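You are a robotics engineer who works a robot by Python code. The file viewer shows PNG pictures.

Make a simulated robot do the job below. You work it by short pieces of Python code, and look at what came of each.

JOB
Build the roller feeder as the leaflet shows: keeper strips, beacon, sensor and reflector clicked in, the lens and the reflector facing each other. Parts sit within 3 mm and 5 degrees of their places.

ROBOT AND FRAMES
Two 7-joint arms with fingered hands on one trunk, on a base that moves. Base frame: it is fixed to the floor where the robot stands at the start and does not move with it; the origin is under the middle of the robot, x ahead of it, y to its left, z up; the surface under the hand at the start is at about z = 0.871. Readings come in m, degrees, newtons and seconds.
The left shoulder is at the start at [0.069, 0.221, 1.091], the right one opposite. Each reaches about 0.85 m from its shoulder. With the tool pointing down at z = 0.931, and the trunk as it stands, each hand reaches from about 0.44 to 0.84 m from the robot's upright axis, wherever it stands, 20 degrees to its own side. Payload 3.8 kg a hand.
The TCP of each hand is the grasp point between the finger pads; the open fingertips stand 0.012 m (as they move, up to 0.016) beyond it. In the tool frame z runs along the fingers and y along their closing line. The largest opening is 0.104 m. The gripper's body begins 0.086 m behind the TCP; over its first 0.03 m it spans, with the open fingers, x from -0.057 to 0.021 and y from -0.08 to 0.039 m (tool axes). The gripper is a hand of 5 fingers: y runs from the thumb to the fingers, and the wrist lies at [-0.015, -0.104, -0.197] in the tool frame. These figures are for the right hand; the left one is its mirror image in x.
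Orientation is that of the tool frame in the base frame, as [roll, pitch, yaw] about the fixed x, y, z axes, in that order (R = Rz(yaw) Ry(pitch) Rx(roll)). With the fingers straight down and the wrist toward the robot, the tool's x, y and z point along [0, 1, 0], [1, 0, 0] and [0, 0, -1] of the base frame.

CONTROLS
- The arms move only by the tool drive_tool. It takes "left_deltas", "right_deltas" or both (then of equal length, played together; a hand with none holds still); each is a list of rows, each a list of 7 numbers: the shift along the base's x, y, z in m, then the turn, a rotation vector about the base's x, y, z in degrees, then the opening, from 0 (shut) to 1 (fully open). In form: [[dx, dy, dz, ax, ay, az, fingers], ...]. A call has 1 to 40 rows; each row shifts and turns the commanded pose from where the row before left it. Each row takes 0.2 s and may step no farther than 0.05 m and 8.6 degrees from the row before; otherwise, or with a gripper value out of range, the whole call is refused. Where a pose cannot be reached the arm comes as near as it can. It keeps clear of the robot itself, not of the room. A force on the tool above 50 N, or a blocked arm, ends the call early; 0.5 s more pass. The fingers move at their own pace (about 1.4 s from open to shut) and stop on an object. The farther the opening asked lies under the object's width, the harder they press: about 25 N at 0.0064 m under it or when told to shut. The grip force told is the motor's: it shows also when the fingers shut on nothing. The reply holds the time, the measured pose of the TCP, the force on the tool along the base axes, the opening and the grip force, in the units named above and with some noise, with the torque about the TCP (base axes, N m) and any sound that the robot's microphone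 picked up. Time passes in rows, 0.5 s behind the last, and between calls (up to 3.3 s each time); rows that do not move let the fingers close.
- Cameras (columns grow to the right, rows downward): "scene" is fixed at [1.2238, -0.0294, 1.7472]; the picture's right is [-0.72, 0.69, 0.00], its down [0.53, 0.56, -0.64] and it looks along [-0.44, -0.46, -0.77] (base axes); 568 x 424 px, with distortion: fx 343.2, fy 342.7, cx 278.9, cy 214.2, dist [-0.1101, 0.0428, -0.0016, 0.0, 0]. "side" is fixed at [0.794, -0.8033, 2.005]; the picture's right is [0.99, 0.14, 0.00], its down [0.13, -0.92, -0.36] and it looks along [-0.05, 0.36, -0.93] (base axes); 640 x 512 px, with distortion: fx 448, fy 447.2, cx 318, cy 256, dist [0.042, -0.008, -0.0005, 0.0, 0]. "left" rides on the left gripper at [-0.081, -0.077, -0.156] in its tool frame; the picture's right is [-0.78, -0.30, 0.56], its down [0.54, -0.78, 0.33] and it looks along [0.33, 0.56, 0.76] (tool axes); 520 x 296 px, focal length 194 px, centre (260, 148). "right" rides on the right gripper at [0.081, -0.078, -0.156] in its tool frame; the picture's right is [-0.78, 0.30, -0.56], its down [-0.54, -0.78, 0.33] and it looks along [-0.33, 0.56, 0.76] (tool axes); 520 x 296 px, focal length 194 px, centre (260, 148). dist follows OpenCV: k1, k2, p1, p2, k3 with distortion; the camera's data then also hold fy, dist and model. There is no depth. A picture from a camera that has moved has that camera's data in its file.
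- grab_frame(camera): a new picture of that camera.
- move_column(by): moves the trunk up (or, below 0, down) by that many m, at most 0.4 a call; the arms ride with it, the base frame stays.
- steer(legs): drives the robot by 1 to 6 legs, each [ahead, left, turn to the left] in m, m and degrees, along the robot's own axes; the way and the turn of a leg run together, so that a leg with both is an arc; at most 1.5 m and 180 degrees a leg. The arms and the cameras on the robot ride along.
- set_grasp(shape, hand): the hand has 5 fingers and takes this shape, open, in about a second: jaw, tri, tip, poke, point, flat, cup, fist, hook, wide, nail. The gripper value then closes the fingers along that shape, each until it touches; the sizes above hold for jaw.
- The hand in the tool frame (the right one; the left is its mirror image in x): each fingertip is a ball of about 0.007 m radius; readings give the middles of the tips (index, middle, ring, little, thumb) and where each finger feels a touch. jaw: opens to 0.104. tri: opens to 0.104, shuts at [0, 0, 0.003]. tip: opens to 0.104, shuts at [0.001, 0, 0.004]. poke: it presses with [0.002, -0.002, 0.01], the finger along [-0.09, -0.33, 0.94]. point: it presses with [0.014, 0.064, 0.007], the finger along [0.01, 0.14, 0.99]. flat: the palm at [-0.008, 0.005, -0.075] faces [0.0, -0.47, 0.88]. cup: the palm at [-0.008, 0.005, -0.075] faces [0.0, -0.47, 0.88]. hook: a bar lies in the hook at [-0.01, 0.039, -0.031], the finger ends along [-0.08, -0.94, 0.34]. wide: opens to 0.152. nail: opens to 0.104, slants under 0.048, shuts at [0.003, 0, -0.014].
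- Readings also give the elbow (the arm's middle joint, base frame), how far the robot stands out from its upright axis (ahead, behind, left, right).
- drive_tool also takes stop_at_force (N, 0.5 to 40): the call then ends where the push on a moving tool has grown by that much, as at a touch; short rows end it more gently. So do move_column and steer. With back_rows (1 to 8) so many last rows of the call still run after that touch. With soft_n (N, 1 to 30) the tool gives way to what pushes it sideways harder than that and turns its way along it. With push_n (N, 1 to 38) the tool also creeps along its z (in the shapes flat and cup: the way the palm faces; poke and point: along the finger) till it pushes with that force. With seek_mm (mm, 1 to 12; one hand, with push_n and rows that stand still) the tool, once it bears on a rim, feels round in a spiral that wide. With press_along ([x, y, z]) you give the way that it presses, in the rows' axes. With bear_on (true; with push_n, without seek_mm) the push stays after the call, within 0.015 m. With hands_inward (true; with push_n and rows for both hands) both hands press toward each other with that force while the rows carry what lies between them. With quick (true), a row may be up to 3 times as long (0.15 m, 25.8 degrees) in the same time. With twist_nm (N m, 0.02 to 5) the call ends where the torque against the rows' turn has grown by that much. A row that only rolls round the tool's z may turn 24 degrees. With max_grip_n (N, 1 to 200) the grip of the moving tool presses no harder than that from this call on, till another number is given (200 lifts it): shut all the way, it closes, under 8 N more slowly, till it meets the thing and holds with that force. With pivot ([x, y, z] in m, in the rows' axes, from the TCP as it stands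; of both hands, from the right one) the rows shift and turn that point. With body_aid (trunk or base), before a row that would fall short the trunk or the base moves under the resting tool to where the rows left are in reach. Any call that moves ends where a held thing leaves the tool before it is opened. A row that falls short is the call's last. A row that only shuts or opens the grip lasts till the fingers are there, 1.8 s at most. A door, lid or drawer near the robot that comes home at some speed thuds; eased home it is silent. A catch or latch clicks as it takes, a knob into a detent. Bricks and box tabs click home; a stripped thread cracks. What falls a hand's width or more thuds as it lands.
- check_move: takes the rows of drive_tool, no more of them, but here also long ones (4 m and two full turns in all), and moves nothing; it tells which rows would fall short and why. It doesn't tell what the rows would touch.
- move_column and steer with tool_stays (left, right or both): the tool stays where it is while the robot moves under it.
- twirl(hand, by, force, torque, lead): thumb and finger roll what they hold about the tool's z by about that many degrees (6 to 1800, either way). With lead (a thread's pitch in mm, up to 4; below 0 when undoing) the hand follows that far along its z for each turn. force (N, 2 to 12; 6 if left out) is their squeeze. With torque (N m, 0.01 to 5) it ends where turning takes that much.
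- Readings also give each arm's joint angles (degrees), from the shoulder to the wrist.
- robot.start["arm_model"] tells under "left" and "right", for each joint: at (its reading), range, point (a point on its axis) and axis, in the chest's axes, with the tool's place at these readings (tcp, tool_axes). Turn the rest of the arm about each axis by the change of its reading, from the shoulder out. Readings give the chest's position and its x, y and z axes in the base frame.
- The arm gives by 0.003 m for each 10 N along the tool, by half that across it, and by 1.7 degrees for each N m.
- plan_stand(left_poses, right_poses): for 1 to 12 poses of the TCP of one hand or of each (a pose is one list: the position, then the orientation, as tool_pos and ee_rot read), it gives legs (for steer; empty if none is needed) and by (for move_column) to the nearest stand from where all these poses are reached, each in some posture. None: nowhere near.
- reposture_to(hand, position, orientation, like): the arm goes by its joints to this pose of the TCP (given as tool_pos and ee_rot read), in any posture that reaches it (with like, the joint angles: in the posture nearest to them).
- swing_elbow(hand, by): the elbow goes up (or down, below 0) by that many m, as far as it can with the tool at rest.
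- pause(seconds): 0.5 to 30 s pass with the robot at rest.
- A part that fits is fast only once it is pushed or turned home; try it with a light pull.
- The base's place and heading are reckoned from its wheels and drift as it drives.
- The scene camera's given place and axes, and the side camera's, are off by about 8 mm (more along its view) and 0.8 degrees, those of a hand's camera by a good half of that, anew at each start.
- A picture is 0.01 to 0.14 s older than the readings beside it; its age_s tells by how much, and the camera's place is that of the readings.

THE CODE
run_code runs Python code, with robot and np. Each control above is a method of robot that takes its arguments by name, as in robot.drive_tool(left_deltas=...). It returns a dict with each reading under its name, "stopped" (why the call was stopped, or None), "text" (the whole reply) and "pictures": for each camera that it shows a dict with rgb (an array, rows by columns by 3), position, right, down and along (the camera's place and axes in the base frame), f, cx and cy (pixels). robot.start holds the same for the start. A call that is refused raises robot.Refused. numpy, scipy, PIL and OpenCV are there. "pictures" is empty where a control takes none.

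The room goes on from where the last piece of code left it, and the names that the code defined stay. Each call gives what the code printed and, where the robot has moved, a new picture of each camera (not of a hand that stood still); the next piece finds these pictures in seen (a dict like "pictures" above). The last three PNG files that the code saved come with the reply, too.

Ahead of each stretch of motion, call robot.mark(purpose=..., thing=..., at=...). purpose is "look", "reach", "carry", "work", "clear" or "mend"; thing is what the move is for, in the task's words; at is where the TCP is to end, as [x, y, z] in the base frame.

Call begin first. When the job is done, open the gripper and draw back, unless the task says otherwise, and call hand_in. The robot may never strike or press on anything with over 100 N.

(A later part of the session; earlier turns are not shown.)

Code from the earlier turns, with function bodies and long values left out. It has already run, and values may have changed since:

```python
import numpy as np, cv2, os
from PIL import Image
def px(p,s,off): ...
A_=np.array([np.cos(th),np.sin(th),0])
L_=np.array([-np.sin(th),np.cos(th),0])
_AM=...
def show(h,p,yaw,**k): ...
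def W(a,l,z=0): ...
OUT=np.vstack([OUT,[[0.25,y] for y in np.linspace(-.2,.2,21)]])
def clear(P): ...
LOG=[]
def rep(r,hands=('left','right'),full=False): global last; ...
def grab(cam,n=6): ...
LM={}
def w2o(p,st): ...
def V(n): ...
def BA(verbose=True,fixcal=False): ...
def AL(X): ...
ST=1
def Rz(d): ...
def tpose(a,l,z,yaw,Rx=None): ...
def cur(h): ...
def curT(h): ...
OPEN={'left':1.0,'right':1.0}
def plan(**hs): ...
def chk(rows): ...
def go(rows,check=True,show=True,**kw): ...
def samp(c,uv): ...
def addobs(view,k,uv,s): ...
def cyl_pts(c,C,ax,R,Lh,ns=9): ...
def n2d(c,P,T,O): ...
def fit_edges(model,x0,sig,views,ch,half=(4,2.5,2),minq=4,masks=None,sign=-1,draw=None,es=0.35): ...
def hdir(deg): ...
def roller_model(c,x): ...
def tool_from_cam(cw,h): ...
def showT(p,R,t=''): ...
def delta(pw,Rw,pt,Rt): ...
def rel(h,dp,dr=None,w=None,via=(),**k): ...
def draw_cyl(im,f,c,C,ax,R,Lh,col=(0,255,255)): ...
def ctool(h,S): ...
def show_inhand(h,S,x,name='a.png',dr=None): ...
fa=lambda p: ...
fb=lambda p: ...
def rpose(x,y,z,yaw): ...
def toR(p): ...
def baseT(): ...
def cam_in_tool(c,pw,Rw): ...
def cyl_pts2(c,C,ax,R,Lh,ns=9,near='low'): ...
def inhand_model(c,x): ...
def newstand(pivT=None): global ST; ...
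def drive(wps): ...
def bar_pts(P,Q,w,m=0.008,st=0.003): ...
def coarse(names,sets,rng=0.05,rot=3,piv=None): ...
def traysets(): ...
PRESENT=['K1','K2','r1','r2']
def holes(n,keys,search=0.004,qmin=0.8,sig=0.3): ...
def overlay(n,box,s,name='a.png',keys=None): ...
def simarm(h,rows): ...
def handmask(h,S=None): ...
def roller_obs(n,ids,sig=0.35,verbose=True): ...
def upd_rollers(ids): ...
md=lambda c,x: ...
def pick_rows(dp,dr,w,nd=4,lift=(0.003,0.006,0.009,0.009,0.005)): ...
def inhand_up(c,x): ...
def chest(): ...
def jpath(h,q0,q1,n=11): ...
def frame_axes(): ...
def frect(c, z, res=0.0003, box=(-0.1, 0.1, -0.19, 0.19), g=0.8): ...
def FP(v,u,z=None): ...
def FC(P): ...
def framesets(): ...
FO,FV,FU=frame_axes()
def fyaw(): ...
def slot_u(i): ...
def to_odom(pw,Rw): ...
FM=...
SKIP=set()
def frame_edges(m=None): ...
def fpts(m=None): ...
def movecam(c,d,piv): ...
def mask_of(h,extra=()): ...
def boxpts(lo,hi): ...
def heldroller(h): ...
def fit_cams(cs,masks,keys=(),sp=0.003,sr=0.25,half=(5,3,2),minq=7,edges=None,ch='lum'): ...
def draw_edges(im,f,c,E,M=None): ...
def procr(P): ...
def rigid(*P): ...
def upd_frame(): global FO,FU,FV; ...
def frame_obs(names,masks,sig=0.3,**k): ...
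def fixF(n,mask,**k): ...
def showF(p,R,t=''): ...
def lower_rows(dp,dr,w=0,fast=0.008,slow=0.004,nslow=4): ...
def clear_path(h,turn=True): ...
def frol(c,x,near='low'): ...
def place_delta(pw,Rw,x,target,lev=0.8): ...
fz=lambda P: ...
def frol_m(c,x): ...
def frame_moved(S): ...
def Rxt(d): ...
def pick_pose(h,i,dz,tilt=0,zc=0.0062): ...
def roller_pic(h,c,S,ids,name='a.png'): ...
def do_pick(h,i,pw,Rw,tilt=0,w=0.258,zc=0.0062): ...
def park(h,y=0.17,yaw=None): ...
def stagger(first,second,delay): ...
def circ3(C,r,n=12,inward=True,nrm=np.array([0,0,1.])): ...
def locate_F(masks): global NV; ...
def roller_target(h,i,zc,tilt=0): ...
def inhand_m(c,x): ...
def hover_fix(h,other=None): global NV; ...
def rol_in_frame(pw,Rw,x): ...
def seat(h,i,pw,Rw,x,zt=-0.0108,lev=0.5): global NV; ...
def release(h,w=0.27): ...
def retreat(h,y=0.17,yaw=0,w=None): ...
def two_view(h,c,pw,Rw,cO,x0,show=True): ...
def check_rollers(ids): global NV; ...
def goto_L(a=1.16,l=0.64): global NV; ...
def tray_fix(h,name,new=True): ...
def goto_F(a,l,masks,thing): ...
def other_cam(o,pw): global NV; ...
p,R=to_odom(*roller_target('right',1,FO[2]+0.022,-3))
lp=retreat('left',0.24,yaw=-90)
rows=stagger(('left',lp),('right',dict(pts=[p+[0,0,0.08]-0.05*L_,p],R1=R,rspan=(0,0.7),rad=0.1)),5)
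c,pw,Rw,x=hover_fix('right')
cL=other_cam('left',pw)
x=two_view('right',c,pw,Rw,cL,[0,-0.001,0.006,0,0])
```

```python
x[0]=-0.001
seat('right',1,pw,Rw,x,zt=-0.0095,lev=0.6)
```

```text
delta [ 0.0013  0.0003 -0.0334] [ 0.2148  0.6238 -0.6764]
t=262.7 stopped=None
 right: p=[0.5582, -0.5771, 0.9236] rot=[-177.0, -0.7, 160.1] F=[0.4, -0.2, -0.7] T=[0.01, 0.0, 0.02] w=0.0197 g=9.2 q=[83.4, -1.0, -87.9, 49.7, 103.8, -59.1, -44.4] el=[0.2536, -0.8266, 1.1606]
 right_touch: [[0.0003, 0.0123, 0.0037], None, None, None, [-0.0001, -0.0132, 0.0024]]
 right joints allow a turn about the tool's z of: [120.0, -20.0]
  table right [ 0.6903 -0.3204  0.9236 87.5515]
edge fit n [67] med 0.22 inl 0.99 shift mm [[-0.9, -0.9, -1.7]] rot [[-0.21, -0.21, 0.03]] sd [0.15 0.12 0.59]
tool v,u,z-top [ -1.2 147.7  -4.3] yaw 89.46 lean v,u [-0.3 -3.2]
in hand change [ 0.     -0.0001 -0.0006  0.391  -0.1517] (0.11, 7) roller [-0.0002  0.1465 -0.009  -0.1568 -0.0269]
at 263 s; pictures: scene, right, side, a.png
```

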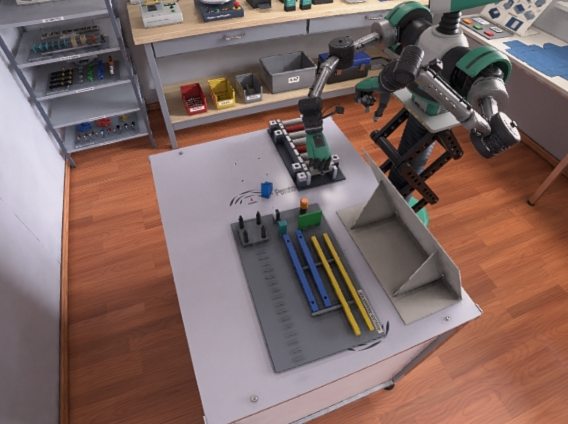

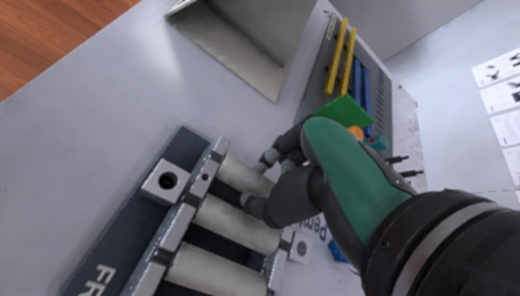

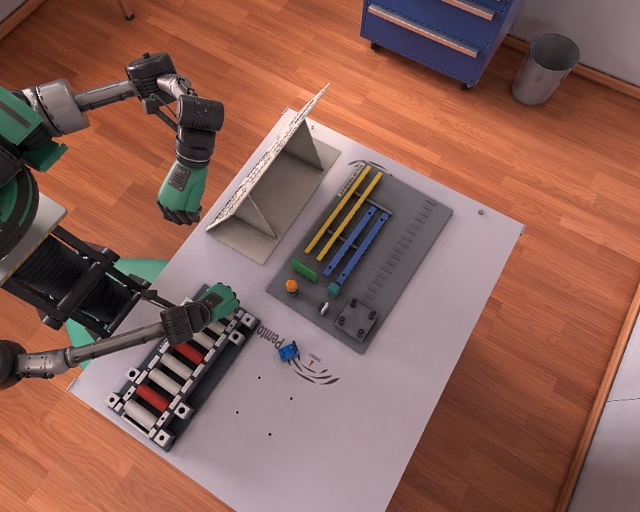

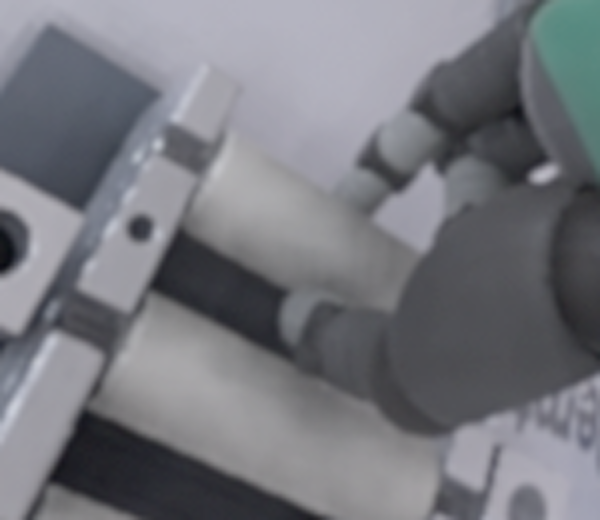

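```python
import inspect
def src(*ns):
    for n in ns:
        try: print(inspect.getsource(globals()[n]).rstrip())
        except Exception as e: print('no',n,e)
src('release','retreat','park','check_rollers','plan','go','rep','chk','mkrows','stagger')
```

```text
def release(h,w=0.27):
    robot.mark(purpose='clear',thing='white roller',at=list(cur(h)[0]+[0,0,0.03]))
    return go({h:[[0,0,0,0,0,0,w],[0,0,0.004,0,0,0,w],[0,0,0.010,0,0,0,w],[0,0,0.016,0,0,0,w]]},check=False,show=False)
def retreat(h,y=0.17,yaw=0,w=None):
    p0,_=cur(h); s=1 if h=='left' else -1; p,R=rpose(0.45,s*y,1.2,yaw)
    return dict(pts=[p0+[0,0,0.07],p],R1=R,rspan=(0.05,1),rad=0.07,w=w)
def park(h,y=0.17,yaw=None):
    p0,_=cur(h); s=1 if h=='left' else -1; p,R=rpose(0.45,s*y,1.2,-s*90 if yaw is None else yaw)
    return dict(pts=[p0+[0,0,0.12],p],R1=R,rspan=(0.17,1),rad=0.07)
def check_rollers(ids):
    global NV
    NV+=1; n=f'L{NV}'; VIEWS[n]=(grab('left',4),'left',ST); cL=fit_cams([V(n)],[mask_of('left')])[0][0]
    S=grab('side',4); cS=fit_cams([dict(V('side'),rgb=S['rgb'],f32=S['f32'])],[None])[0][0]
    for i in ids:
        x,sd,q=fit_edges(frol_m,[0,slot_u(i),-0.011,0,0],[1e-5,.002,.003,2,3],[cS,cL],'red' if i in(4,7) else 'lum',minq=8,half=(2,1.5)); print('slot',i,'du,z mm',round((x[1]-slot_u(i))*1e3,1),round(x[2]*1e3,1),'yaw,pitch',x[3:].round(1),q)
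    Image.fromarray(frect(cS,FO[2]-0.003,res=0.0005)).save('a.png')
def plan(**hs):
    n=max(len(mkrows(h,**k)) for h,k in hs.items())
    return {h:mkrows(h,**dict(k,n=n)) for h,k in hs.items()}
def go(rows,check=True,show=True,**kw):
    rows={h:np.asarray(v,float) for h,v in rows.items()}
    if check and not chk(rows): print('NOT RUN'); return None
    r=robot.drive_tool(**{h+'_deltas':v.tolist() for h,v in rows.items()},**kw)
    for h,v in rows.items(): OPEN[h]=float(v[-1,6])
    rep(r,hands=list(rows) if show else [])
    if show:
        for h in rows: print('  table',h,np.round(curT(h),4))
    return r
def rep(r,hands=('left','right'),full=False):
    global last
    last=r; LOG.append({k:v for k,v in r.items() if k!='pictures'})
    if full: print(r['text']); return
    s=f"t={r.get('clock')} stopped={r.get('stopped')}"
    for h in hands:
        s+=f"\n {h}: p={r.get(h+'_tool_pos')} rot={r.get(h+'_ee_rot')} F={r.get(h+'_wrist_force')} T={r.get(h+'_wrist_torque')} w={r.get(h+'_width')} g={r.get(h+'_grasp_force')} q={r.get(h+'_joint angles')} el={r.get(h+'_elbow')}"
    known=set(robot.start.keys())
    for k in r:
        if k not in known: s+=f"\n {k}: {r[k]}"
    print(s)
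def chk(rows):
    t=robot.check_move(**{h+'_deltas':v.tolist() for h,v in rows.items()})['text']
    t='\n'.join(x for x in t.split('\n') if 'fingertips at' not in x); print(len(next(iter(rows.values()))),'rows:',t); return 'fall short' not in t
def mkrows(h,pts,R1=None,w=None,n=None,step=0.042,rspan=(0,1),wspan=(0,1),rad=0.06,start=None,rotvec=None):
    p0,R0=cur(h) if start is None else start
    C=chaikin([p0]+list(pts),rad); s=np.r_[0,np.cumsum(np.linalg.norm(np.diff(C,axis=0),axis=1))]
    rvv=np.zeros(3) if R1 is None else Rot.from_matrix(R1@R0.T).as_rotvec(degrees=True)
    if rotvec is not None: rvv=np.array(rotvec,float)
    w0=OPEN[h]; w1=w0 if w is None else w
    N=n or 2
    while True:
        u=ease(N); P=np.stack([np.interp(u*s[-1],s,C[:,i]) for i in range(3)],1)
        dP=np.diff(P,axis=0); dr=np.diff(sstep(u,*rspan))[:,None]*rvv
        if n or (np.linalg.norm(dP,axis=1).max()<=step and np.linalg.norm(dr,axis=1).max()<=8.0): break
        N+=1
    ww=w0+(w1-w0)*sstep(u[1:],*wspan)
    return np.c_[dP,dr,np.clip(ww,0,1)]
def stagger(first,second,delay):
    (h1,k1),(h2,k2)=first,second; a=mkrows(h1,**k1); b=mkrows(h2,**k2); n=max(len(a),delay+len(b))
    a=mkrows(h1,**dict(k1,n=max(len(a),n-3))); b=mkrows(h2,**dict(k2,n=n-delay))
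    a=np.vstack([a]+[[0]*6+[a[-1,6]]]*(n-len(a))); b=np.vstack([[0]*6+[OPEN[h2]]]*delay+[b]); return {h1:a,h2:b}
at 263 s; pictures: none, as the robot has not moved
```

```python
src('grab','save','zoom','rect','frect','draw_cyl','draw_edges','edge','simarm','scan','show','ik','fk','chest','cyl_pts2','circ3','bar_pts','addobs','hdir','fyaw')
print({k:np.round(AL(v),4).tolist() for k,v in LM.items()})
print(FM, SKIP, PRESENT, OPEN)
```

```text
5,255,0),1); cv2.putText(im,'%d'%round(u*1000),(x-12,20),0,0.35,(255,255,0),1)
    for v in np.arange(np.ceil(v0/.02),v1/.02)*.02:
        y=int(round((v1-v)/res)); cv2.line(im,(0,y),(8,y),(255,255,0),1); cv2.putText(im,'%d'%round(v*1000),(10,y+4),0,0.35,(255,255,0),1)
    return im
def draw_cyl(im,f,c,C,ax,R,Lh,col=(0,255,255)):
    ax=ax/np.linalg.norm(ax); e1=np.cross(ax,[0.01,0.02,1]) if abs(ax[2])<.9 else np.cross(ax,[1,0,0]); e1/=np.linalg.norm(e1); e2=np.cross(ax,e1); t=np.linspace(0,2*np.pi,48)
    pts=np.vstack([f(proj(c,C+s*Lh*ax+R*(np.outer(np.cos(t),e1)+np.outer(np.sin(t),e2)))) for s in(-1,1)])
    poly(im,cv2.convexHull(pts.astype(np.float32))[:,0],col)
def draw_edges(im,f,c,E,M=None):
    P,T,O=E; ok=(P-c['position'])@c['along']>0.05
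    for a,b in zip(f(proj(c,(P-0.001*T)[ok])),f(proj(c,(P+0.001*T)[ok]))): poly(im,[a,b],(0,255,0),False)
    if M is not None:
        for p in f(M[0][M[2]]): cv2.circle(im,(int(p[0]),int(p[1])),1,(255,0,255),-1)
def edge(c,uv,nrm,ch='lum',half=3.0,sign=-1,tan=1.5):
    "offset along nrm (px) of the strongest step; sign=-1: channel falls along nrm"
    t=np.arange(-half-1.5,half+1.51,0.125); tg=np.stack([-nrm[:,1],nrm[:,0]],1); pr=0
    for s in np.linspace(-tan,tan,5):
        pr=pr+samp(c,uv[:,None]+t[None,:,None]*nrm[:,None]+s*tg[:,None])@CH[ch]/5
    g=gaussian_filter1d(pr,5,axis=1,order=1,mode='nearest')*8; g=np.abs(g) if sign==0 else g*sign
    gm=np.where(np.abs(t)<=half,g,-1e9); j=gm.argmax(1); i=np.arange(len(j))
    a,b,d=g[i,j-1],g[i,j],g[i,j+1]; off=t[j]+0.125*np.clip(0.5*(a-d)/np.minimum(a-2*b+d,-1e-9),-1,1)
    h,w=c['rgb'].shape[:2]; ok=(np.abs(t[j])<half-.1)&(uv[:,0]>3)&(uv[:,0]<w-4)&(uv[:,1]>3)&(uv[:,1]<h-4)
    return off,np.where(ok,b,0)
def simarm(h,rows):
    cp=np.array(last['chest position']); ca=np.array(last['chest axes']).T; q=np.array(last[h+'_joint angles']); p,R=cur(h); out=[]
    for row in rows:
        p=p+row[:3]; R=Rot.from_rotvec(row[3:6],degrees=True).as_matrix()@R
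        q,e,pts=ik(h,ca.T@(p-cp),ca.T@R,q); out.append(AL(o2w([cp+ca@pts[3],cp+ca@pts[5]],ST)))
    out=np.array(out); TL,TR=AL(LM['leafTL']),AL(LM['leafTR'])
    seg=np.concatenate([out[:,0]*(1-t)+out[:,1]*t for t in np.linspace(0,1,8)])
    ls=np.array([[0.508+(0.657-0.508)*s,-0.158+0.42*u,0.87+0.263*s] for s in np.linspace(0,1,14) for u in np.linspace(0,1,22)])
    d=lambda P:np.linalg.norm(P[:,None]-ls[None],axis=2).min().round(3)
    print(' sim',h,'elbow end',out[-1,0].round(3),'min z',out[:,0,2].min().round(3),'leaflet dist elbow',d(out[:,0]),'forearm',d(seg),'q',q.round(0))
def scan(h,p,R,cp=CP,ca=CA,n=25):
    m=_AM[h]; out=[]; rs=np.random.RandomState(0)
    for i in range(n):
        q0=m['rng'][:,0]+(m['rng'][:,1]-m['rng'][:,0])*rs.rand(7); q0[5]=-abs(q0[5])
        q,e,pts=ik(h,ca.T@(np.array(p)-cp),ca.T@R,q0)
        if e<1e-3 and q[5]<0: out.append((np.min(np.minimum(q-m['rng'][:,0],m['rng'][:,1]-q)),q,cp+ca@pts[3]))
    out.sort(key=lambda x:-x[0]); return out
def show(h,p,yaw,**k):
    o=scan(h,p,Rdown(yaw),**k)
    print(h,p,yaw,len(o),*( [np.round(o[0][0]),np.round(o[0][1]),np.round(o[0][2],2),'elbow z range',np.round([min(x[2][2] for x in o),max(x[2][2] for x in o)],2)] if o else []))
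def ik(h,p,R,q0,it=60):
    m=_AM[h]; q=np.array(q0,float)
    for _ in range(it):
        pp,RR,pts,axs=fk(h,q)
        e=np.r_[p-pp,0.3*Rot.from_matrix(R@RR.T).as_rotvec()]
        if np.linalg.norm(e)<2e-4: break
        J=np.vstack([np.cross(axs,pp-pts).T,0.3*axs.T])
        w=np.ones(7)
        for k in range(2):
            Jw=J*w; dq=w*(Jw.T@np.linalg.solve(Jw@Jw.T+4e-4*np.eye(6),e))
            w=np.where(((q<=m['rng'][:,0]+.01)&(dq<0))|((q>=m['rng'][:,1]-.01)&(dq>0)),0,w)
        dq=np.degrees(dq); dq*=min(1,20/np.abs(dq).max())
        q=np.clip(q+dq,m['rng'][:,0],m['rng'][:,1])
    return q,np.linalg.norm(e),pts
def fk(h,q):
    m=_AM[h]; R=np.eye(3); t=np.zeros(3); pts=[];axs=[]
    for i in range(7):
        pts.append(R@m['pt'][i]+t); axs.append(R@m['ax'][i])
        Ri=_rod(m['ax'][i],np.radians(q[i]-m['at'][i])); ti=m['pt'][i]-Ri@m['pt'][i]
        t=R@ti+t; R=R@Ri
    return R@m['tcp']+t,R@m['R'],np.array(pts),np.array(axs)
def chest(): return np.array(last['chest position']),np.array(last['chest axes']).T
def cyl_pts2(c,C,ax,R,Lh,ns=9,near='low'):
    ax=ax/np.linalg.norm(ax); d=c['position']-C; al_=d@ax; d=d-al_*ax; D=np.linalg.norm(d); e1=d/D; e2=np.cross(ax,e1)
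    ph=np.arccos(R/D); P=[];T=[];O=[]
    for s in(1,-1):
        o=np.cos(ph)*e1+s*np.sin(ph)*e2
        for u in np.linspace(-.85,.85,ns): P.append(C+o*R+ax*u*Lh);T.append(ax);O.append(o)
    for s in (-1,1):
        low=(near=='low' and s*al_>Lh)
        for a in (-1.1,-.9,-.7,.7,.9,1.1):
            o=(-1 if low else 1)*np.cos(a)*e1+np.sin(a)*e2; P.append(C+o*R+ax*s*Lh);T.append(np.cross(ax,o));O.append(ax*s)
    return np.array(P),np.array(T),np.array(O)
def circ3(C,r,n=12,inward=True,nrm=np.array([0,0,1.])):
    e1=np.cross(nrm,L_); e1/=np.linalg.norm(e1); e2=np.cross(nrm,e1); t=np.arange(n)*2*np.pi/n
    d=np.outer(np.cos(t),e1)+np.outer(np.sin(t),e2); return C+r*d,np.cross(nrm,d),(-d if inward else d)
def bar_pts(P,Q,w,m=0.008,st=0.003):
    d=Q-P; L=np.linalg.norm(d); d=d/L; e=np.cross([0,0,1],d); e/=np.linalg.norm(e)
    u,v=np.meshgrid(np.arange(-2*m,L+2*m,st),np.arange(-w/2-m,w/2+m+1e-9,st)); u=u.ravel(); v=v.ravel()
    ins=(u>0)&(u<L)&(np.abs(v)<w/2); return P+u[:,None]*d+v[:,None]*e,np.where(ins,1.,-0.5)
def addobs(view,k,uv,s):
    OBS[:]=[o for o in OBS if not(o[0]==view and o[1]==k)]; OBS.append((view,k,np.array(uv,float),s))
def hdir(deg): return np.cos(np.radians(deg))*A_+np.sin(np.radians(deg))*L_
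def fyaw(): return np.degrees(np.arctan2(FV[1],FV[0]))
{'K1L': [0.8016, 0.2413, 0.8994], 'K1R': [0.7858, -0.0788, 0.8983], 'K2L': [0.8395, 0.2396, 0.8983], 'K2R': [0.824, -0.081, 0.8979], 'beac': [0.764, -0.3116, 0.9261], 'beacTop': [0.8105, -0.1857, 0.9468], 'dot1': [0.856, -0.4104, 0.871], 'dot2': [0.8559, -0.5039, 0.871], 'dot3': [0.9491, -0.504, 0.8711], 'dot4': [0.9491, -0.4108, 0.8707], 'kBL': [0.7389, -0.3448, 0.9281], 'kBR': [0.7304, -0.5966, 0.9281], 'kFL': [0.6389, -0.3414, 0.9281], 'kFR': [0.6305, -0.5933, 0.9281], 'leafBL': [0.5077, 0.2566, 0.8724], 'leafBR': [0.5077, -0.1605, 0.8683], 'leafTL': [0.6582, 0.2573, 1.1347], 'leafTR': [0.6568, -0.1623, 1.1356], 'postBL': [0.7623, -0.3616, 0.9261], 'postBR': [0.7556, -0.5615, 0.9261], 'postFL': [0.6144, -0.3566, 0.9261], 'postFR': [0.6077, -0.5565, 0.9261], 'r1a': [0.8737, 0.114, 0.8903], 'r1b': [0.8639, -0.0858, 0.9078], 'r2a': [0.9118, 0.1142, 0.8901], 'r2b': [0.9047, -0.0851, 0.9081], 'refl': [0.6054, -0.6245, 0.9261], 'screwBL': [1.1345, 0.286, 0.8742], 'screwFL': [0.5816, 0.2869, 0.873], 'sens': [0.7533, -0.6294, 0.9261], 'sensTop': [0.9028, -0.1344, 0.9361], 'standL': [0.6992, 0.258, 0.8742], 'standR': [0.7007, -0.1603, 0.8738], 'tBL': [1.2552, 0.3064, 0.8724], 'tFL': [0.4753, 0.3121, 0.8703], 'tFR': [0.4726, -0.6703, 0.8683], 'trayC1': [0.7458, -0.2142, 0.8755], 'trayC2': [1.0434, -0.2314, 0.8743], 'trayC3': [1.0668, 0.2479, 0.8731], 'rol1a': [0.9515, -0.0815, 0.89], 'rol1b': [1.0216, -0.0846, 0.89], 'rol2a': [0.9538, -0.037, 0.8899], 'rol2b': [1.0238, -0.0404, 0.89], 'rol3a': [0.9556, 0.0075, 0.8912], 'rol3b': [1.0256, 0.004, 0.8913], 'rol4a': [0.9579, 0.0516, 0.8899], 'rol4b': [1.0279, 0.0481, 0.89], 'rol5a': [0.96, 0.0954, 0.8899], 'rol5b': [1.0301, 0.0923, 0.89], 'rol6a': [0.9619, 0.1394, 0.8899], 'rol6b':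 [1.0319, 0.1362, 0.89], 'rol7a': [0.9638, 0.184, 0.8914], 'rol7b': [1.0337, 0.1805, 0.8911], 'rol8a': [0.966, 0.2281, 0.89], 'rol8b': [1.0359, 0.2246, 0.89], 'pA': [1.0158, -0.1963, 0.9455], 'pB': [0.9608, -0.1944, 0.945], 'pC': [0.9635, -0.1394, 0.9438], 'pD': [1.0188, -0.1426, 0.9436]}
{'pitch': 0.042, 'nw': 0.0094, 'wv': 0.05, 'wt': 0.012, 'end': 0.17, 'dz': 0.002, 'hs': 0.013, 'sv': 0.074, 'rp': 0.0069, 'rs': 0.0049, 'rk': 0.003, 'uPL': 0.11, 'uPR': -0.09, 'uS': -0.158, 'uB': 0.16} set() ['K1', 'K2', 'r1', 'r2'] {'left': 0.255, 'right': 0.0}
at 263 s; pictures: none, as the robot has not moved
```

```python
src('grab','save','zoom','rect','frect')
print(curT('right'),curT('left'),toR(cur('right')[0]),last['right_joint angles'],last['left_joint angles'])
print({k:last[k] for k in last if k not in('pictures','text')})
S=grab('side',2); Image.fromarray(S['rgb']).save('a.png'); S=grab('scene',2); Image.fromarray(S['rgb']).save('b.png')
```

```text
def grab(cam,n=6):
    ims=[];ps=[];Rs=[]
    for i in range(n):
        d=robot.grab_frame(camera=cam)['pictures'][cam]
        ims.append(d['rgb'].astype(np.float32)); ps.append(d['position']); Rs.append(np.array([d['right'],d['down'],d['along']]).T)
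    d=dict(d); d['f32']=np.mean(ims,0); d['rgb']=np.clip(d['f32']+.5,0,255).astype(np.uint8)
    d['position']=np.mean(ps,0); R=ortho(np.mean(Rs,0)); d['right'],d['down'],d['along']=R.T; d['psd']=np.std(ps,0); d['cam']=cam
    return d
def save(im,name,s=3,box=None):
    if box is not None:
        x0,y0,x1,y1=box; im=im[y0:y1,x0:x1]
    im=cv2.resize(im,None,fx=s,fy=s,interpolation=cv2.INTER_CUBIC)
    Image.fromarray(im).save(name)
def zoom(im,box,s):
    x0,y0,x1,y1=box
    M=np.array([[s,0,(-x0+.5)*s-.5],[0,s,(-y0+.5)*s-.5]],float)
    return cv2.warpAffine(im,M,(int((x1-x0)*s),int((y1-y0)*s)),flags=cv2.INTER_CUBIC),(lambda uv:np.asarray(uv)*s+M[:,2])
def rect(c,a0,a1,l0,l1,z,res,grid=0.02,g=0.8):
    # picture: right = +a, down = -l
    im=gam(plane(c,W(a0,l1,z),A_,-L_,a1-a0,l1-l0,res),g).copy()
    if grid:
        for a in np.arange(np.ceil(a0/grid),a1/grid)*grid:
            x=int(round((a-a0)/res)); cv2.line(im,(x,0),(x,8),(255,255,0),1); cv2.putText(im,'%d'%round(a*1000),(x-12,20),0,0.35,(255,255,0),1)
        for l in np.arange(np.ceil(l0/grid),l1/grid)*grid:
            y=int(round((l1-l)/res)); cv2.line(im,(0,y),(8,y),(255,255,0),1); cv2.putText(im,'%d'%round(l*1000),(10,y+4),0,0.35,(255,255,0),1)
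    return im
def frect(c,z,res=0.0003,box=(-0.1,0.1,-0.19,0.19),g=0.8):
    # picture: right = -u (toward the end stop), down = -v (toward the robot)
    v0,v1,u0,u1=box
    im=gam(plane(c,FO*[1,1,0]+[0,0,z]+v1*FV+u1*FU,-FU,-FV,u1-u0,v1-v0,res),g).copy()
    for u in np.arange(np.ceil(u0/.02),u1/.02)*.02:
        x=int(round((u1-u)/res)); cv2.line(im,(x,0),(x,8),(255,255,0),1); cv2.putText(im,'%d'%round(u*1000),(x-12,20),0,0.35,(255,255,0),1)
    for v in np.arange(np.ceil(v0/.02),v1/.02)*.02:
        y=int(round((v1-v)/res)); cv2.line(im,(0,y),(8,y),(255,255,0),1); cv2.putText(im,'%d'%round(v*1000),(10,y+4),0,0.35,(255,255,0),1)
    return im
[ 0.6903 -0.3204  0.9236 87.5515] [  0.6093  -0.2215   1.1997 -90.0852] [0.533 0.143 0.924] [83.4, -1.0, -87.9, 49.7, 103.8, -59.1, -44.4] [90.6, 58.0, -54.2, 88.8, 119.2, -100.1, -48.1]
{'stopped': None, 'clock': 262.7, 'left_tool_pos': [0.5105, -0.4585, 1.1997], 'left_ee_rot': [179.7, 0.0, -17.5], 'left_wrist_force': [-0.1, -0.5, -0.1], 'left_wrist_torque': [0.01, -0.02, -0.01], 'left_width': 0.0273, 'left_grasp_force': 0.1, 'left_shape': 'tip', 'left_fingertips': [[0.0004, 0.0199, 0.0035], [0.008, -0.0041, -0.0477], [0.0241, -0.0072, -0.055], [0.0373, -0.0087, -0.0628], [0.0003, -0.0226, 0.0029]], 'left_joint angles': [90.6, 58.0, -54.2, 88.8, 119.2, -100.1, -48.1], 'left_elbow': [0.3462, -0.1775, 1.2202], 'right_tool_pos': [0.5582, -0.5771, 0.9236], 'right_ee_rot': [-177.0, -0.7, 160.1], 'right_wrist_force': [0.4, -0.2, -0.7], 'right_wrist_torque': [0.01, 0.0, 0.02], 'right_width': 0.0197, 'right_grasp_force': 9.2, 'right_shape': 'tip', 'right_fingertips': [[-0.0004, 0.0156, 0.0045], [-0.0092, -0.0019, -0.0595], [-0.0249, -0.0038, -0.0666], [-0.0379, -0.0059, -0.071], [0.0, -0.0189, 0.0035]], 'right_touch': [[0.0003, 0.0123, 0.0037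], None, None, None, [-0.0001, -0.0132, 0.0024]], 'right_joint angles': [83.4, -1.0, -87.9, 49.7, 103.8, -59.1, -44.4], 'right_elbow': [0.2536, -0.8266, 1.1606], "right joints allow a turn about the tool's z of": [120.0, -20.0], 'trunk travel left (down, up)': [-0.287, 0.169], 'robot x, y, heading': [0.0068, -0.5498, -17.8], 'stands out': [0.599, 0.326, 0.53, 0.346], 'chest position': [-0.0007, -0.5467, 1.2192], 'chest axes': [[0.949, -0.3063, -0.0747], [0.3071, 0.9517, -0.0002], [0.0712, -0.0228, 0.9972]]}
at 263 s; pictures: a.png, b.png
```

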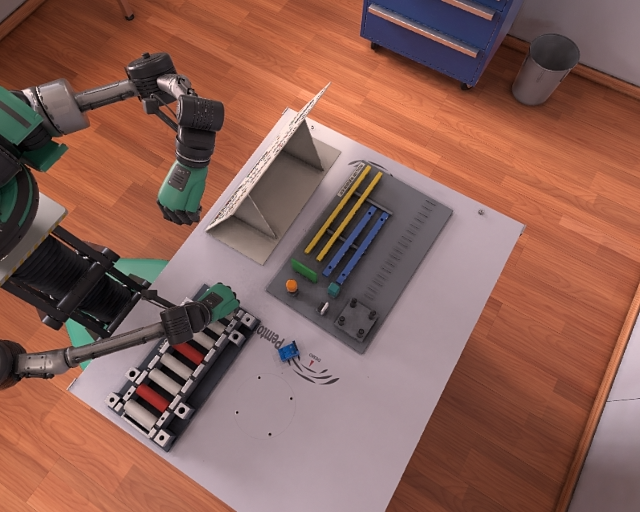

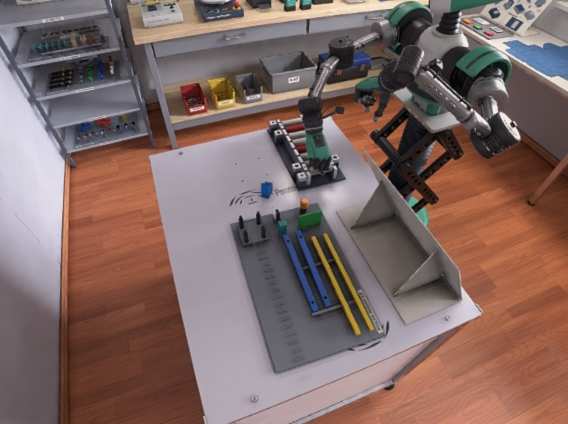

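```python
release('right')
k=retreat('right',0.20,0); rows=plan(right=k)
simarm('right',rows['right'])
robot.mark(purpose='clear',thing='white roller',at=list(k['pts'][-1]))
go(rows)
check_rollers(range(1,9))
```

```text
t=264.6 stopped=None
 right joints allow a turn about the tool's z of: [120.0, -20.0]
 sim right elbow end [ 0.318 -0.931  1.293] min z 1.179 leaflet dist elbow 0.526 forearm 0.265 q [124.  64. -89. 120.  84. -86.  56.]
17 rows: every row is in reach
t=268.6 stopped=None
 right: p=[0.3731, -0.8758, 1.2003] rot=[-179.8, -0.1, 72.3] F=[-0.3, 0.1, -0.4] T=[-0.02, -0.02, -0.01] w=0.0288 g=0.1 q=[124.5, 63.8, -89.2, 120.0, 84.8, -86.7, 56.1] el=[0.0227, -1.0487, 1.2914]
 right joints allow a turn about the tool's z of: [140.0, -160.0]
  table right [ 0.6031 -0.6608  1.2003 -0.2849]
edge fit n [260] med 0.13 inl 0.98 shift mm [[0.3, 0.4, -1.4]] rot [[0.0, 0.07, 0.07]] sd [0.9  0.53 1.38]
edge fit n [382] med 0.12 inl 1.0 shift mm [[-1.2, 1.8, 2.1]] rot [[-0.13, -0.07, 0.05]] sd [1.97 2.6  1.2 ]
slot 1 du,z mm -0.2 -11.5 yaw,pitch [-0.2 -0.5] (0.16, 44)
slot 2 du,z mm -0.3 -11.6 yaw,pitch [-0.   0.3] (0.14, 44)
slot 3 du,z mm -0.4 -11.8 yaw,pitch [-0.1 -0.5] (0.14, 44)
slot 4 du,z mm -0.2 -11.5 yaw,pitch [-0.4 -0.1] (0.04, 44)
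slot 5 du,z mm -0.5 -12.0 yaw,pitch [-0.1 -0.1] (0.11, 44)
slot 6 du,z mm -0.3 -11.2 yaw,pitch [0.1 0.6] (0.09, 44)
slot 7 du,z mm -0.6 -11.0 yaw,pitch [-0.1 -0.6] (0.05, 44)
slot 8 du,z mm 0.8 -10.1 yaw,pitch [-0.1 -0. ] (0.13, 31)
at 269 s; pictures: scene, right, side, a.png
```

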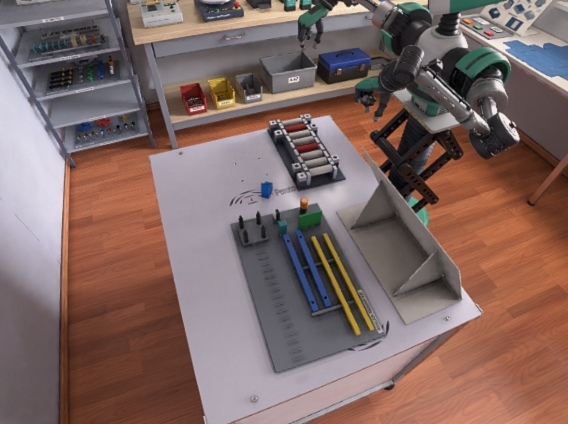

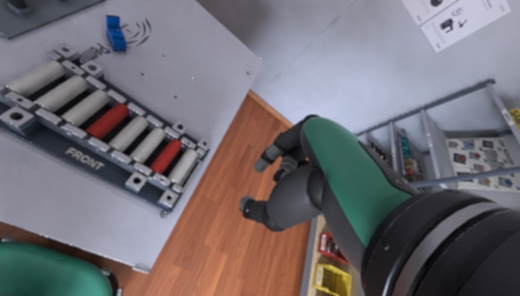

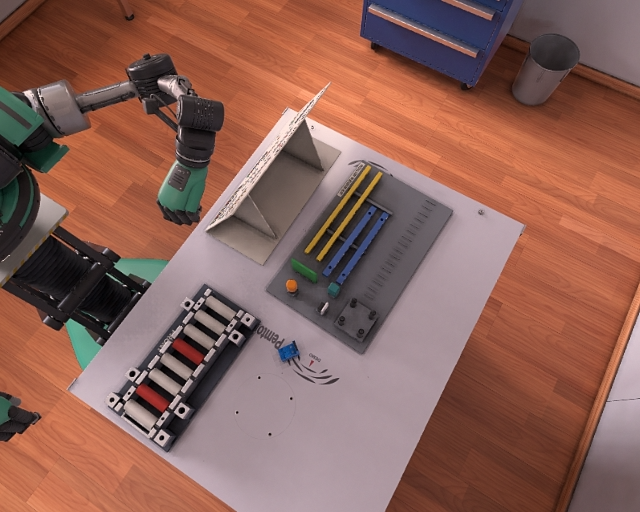

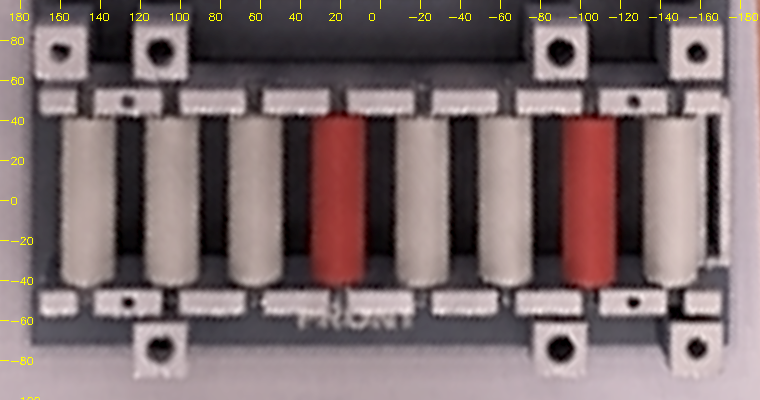

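```python
cp,ca=chest(); bx,by,bh=last['robot x, y, heading']
cpR=Rz(-bh)@(cp-[bx,by,0]); caR=Rz(-bh)@ca; print(cpR,caR.round(3))
for h in('left','right'): print(h,_AM[h]['rng'].tolist())
for ab in(1.13,1.08,1.03,0.98,0.92):
    print('base a',ab)
    for z in(0.893,1.2):
        show('right',[0.552,round(0.793-ab,3),z],-92.85,cp=cpR,ca=caR)
        show('left',[0.554,round(0.831-ab,3),z],-92.85,cp=cpR,ca=caR)
```

```text
[-0.0058  0.      1.2151] [[ 0.997  0.001  0.078]
 [-0.001  1.    -0.   ]
 [-0.078 -0.     0.997]]
left [[-66.0, 170.0], [-23.0, 147.0], [-147.0, 147.0], [2.0, 144.0], [-164.0, 164.0], [-115.0, 115.0], [-172.0, 172.0]]
right [[-66.0, 170.0], [-23.0, 147.0], [-147.0, 147.0], [2.0, 144.0], [-164.0, 164.0], [-115.0, 115.0], [-172.0, 172.0]]
base a 1.13
right [0.552, -0.337, 0.893] -92.85 10 22.0 [ 103.   37. -125.   77.   76.  -88.  135.] [ 0.28 -0.38  1.23] elbow z range [0.99 1.27]
left [0.554, -0.299, 0.893] -92.85 0
right [0.552, -0.337, 1.2] -92.85 14 6.0 [ 136.   33. -126.   70.   92. -109.  114.] [ 0.24 -0.36  1.37] elbow z range [1.17 1.37]
left [0.554, -0.299, 1.2] -92.85 0
base a 1.08
right [0.552, -0.287, 0.893] -92.85 10 19.0 [ 104.   29. -128.   76.   82.  -88.  139.] [ 0.3  -0.34  1.24] elbow z range [0.99 1.25]
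left [0.554, -0.249, 0.893] -92.85 0
right [0.552, -0.287, 1.2] -92.85 3 9.0 [ 141.   22. -138.   70.  106. -104.  117.] [ 0.24 -0.31  1.4 ] elbow z range [1.36 1.4 ]
left [0.554, -0.249, 1.2] -92.85 0
base a 1.03
right [0.552, -0.237, 0.893] -92.85 10 20.0 [ 104.   23. -127.   74.   85.  -90.  143.] [ 0.31 -0.31  1.24] elbow z range [1.   1.25]
left [0.554, -0.199, 0.893] -92.85 0
right [0.552, -0.237, 1.2] -92.85 2 10.0 [ 140.   16. -136.   68.  109. -105.  120.] [ 0.25 -0.28  1.4 ] elbow z range [1.37 1.4 ]
left [0.554, -0.199, 1.2] -92.85 0
base a 0.98
right [0.552, -0.187, 0.893] -92.85 10 19.0 [ 103.   15. -128.   70.   89.  -91.  145.] [ 0.32 -0.27  1.24] elbow z range [1.01 1.25]
left [0.554, -0.149, 0.893] -92.85 9 13.0 [ 77. -10. -76.  30.  99. -64. -63.] [0.31 0.14 1.14] elbow z range [1.1  1.14]
right [0.552, -0.187, 1.2] -92.85 2 8.0 [ 138.    9. -135.   63.  114. -107.  123.] [ 0.26 -0.25  1.4 ] elbow z range [1.37 1.4 ]
left [0.554, -0.149, 1.2] -92.85 0
base a 0.92
right [0.552, -0.127, 0.893] -92.85 10 17.0 [  97.    9. -118.   63.   84.  -98.  146.] [ 0.33 -0.24  1.21] elbow z range [1.03 1.24]
left [0.554, -0.089, 0.893] -92.85 9 27.0 [ 75.   4. -74.  48.  97. -65. -59.] [0.31 0.21 1.12] elbow z range [1.06 1.12]
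right [0.552, -0.127, 1.2] -92.85 2 8.0 [ 138.   -2. -139.   55.  122. -107.  123.] [ 0.26 -0.19  1.4 ] elbow z range [1.37 1.4 ]
left [0.554, -0.089, 1.2] -92.85 6 21.0 [106.  -2. -68.  37. 108. -88. -49.] [0.32 0.18 1.28] elbow z range [1.23 1.28]
at 269 s; pictures: none, as the robot has not moved
```

```python
THING='keeper strip'
robot.mark(purpose='reach',thing=THING,at=list(w2o(W(0.793,0.083,0.897),ST)))
for h in('right','left'):
    r=robot.set_grasp(shape='tri',hand=h); rep(r,[]); OPEN[h]=1.0
ns=goto_L(1.12,0.64)
for n in ns: holes(n,['r1a','r1b','r2a','r2b'],search=0.008)
BA(False); upd_frame(); print(baseT())
ims=[overlay(n,(0,0,520,296),2,None,keys=['K1L','K1R','K2L','K2R','r1a','r1b','r2a','r2b','pA','pB','pC','pD','sensTop','beacTop'])[0] for n in ns]
Image.fromarray(np.vstack(ims)).save('a.png')
```

```text
t=269.6 stopped=None
t=270.6 stopped=None
legs [[-0.31, 1.085, -35.615], [0.443, 0.846, -54.0]] clear 0.038
t=283.2 stopped=None
 cut short: leg 2
base [  1.145    0.6785 -88.7852]
coarse shift [0.035 0.018 0.5  ]
R57 holes []
R57 []
L57 holes []
L57 []
base [  1.0971   0.7215 -83.4   ]
R57 holes []
L57 holes []
[  1.0971   0.7215 -83.4   ]
at 287 s; pictures: scene, right, left, side, a.png
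```

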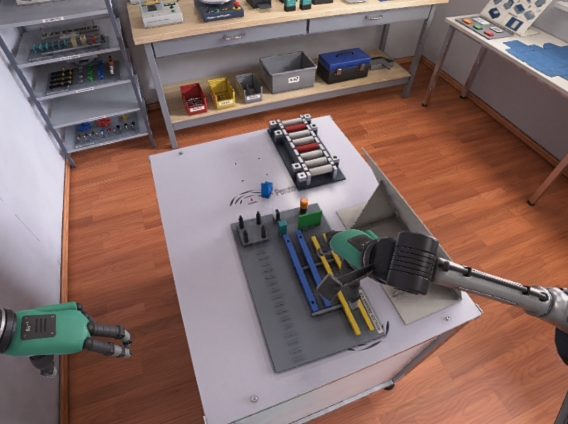

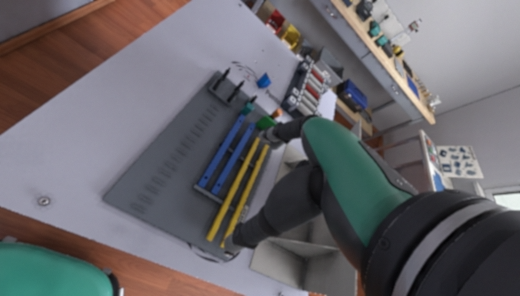

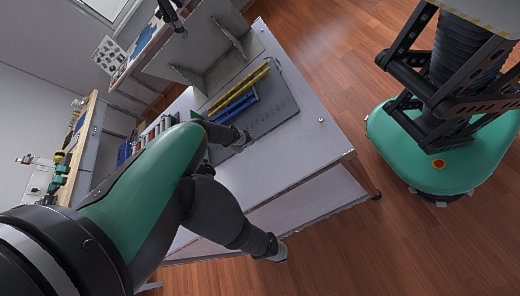

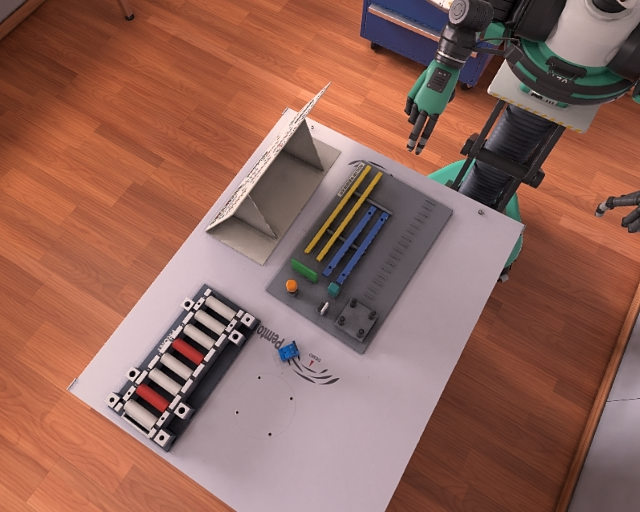

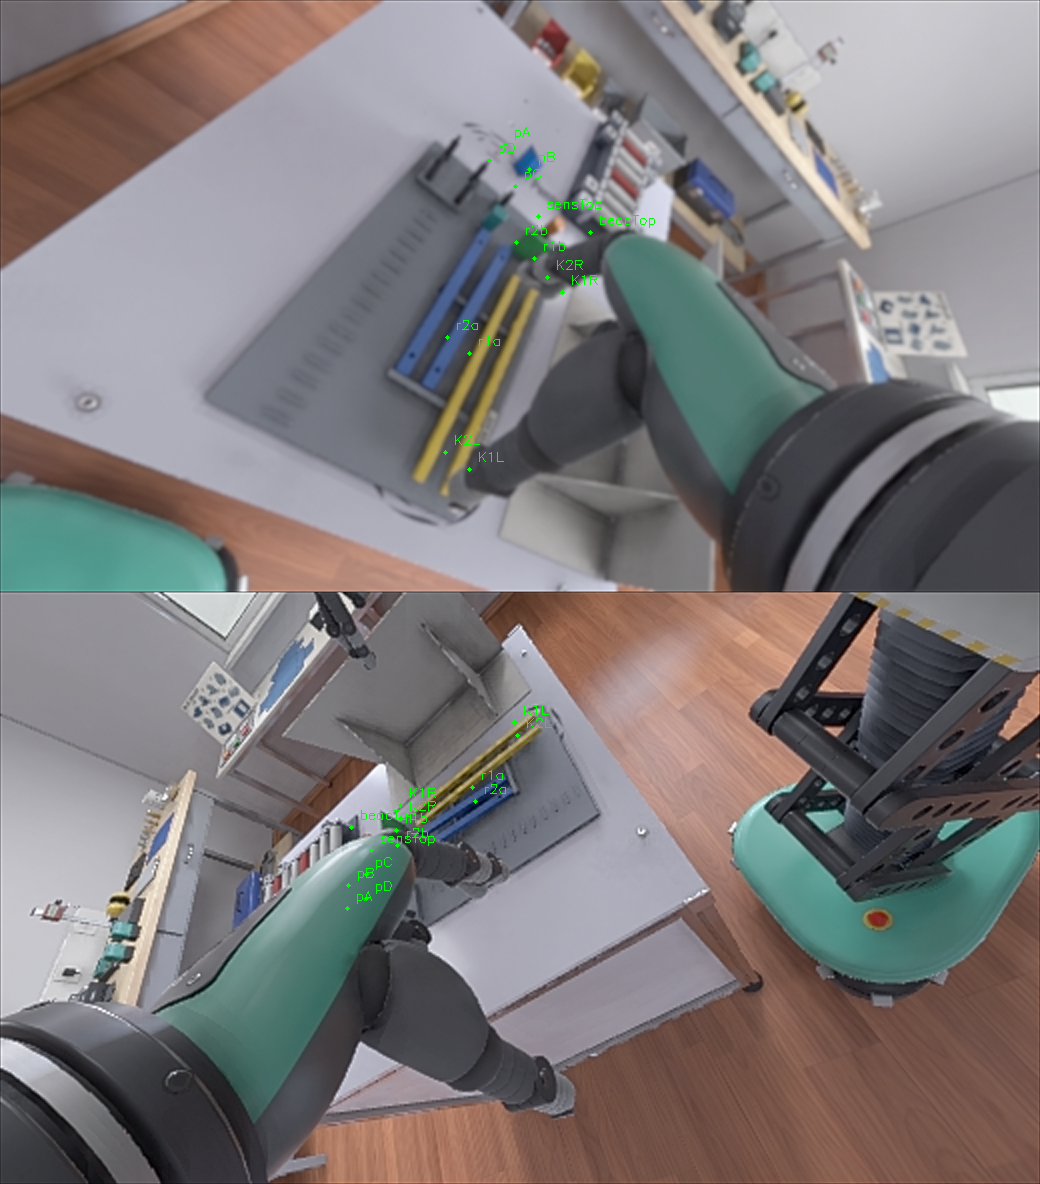

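```python
f2=lambda x,y:px((x,y),2,(0,0))
addobs('R57','screwBL',f2(88,402),1); addobs('R57','r2a',f2(412,354),1); addobs('R57','r1a',f2(437,370),1)
addobs('L57','screwBL',f2(642,831-592),1); addobs('L57','screwFL',f2(523,653-592),1)
BA(False)
for n in ns: holes(n,['r1a','r1b','r2a','r2b'],search=0.005)
BA(True); upd_frame(); print(baseT())
ims=[overlay(n,(0,0,520,296),2,None)[0] for n in ns]
Image.fromarray(np.vstack(ims)).save('a.png')
print(clear(np.array([baseT()])), OUT.round(2).tolist())
print([ (i,l.get('clock'),l.get('cut short')) for i,l in enumerate(LOG) if 'cut short' in l])
```

```text
R57 holes [('r1a', [-0.1, -0.0]), ('r1b', [0.0, -0.3]), ('r2a', [-0.1, -0.1]), ('r2b', [-0.4, -0.1])]
L57 holes [('r1a', [0.3, -0.4]), ('r2a', [0.2, -0.4])]
rms 0.48169773018996115
side [ 5.2  6.9 -0.2] [ 0.23 -0.47 -0.02] +- [3.4 3.3 1.3] [0.15 0.15 0.17]
scene [-1.1  2.5 -3.9] [-0.25  0.17 -0.55] +- [2.9 2.2 1.8] [0.09 0.16 0.18]
left [ 4.  -5.2 -4.8] [-0.24  0.38  0.5 ] +- [0.5 0.4 0.6] [0.06 0.06 0.08]
right [ 3.1 -0.4 -8.4] [-0.2   0.16 -0.58] +- [0.5 0.5 0.6] [0.07 0.06 0.08]
stand 8 [-47.7 -56. ] -5.01
stand 9 [-57.3  21.8] -5.37
stand 10 [-47.7 -59.6] -6.1
 bad L3 [('rol5a', array([-1.3, -0.2]))]
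[  1.1294   0.6514 -89.5   ]
[0.0817] [[0.25, 0.0], [0.25, 0.1], [0.25, 0.2], [0.21, 0.26], [0.15, 0.3], [0.05, 0.3], [-0.15, 0.22], [-0.32, 0.1], [0.25, -0.0], [0.25, -0.1], [0.25, -0.2], [0.21, -0.26], [0.15, -0.3], [0.05, -0.3], [-0.15, -0.22], [-0.32, -0.1], [0.25, -0.2], [0.25, -0.18], [0.25, -0.16], [0.25, -0.14], [0.25, -0.12], [0.25, -0.1], [0.25, -0.08], [0.25, -0.06], [0.25, -0.04], [0.25, -0.02], [0.25, 0.0], [0.25, 0.02], [0.25, 0.04], [0.25, 0.06], [0.25, 0.08], [0.25, 0.1], [0.25, 0.12], [0.25, 0.14], [0.25, 0.16], [0.25, 0.18], [0.25, 0.2]]
[(1, 12.3, 'leg 1'), (21, 64.2, 'leg 1'), (29, 97.7, 'leg 2'), (35, 127.5, 'leg 1'), (43, 158.6, 'leg 2'), (49, 187.9, 'leg 1'), (57, 220.1, 'leg 2'), (63, 249.7, 'leg 1'), (73, 283.2, 'leg 2')]
at 287 s; pictures: a.png
```

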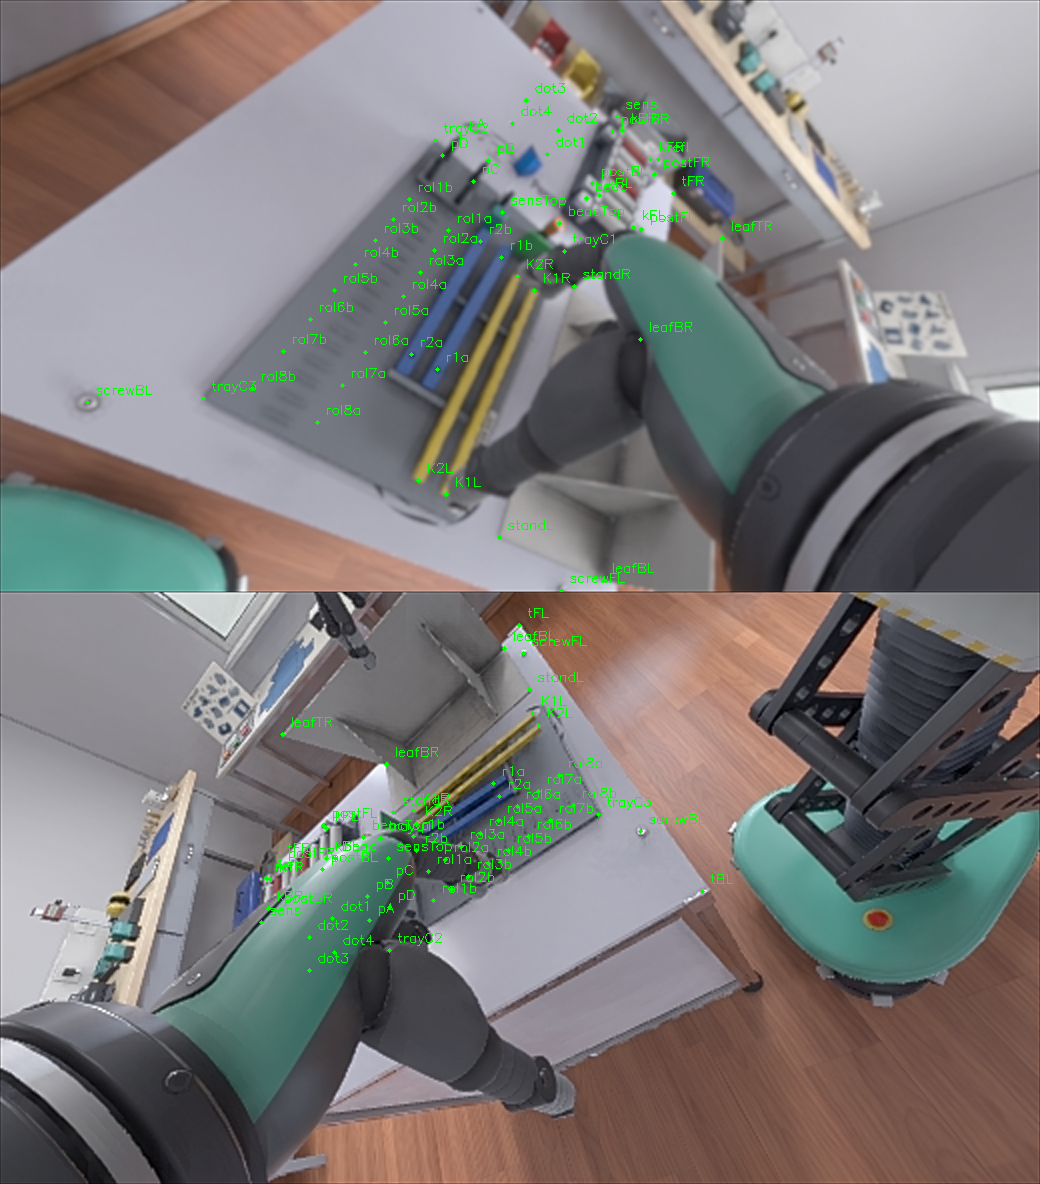

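```python
def bar_pose(k):
    P,Q=LM[k+'R'],LM[k+'L']; d=Q-P; return AL((P+Q)/2),np.degrees(np.arctan2(d@L_,d@A_))
c1,y1=bar_pose('K1'); print(c1,y1)
p,R=tpose(c1[0]-0.001,c1[1],0.932,y1+90)
pm,_=tpose(c1[0]+0.01,c1[1]+0.005,1.02,0)
k=dict(pts=[pm,p],R1=R,w=0.21,rspan=(0,0.8),wspan=(0,0.7),rad=0.06)
rows=plan(right=k); simarm('right',rows['right']); chk(rows)
```

```text
[0.7936 0.0814 0.8988] 87.21213652186242
 sim right elbow end [0.748 0.373 1.211] min z 1.211 leaflet dist elbow 0.163 forearm 0.148 q [  96.   39. -107.   72.   67.  -98.  128.]
21 rows: every row is in reach
at 289 s; pictures: scene, side
```

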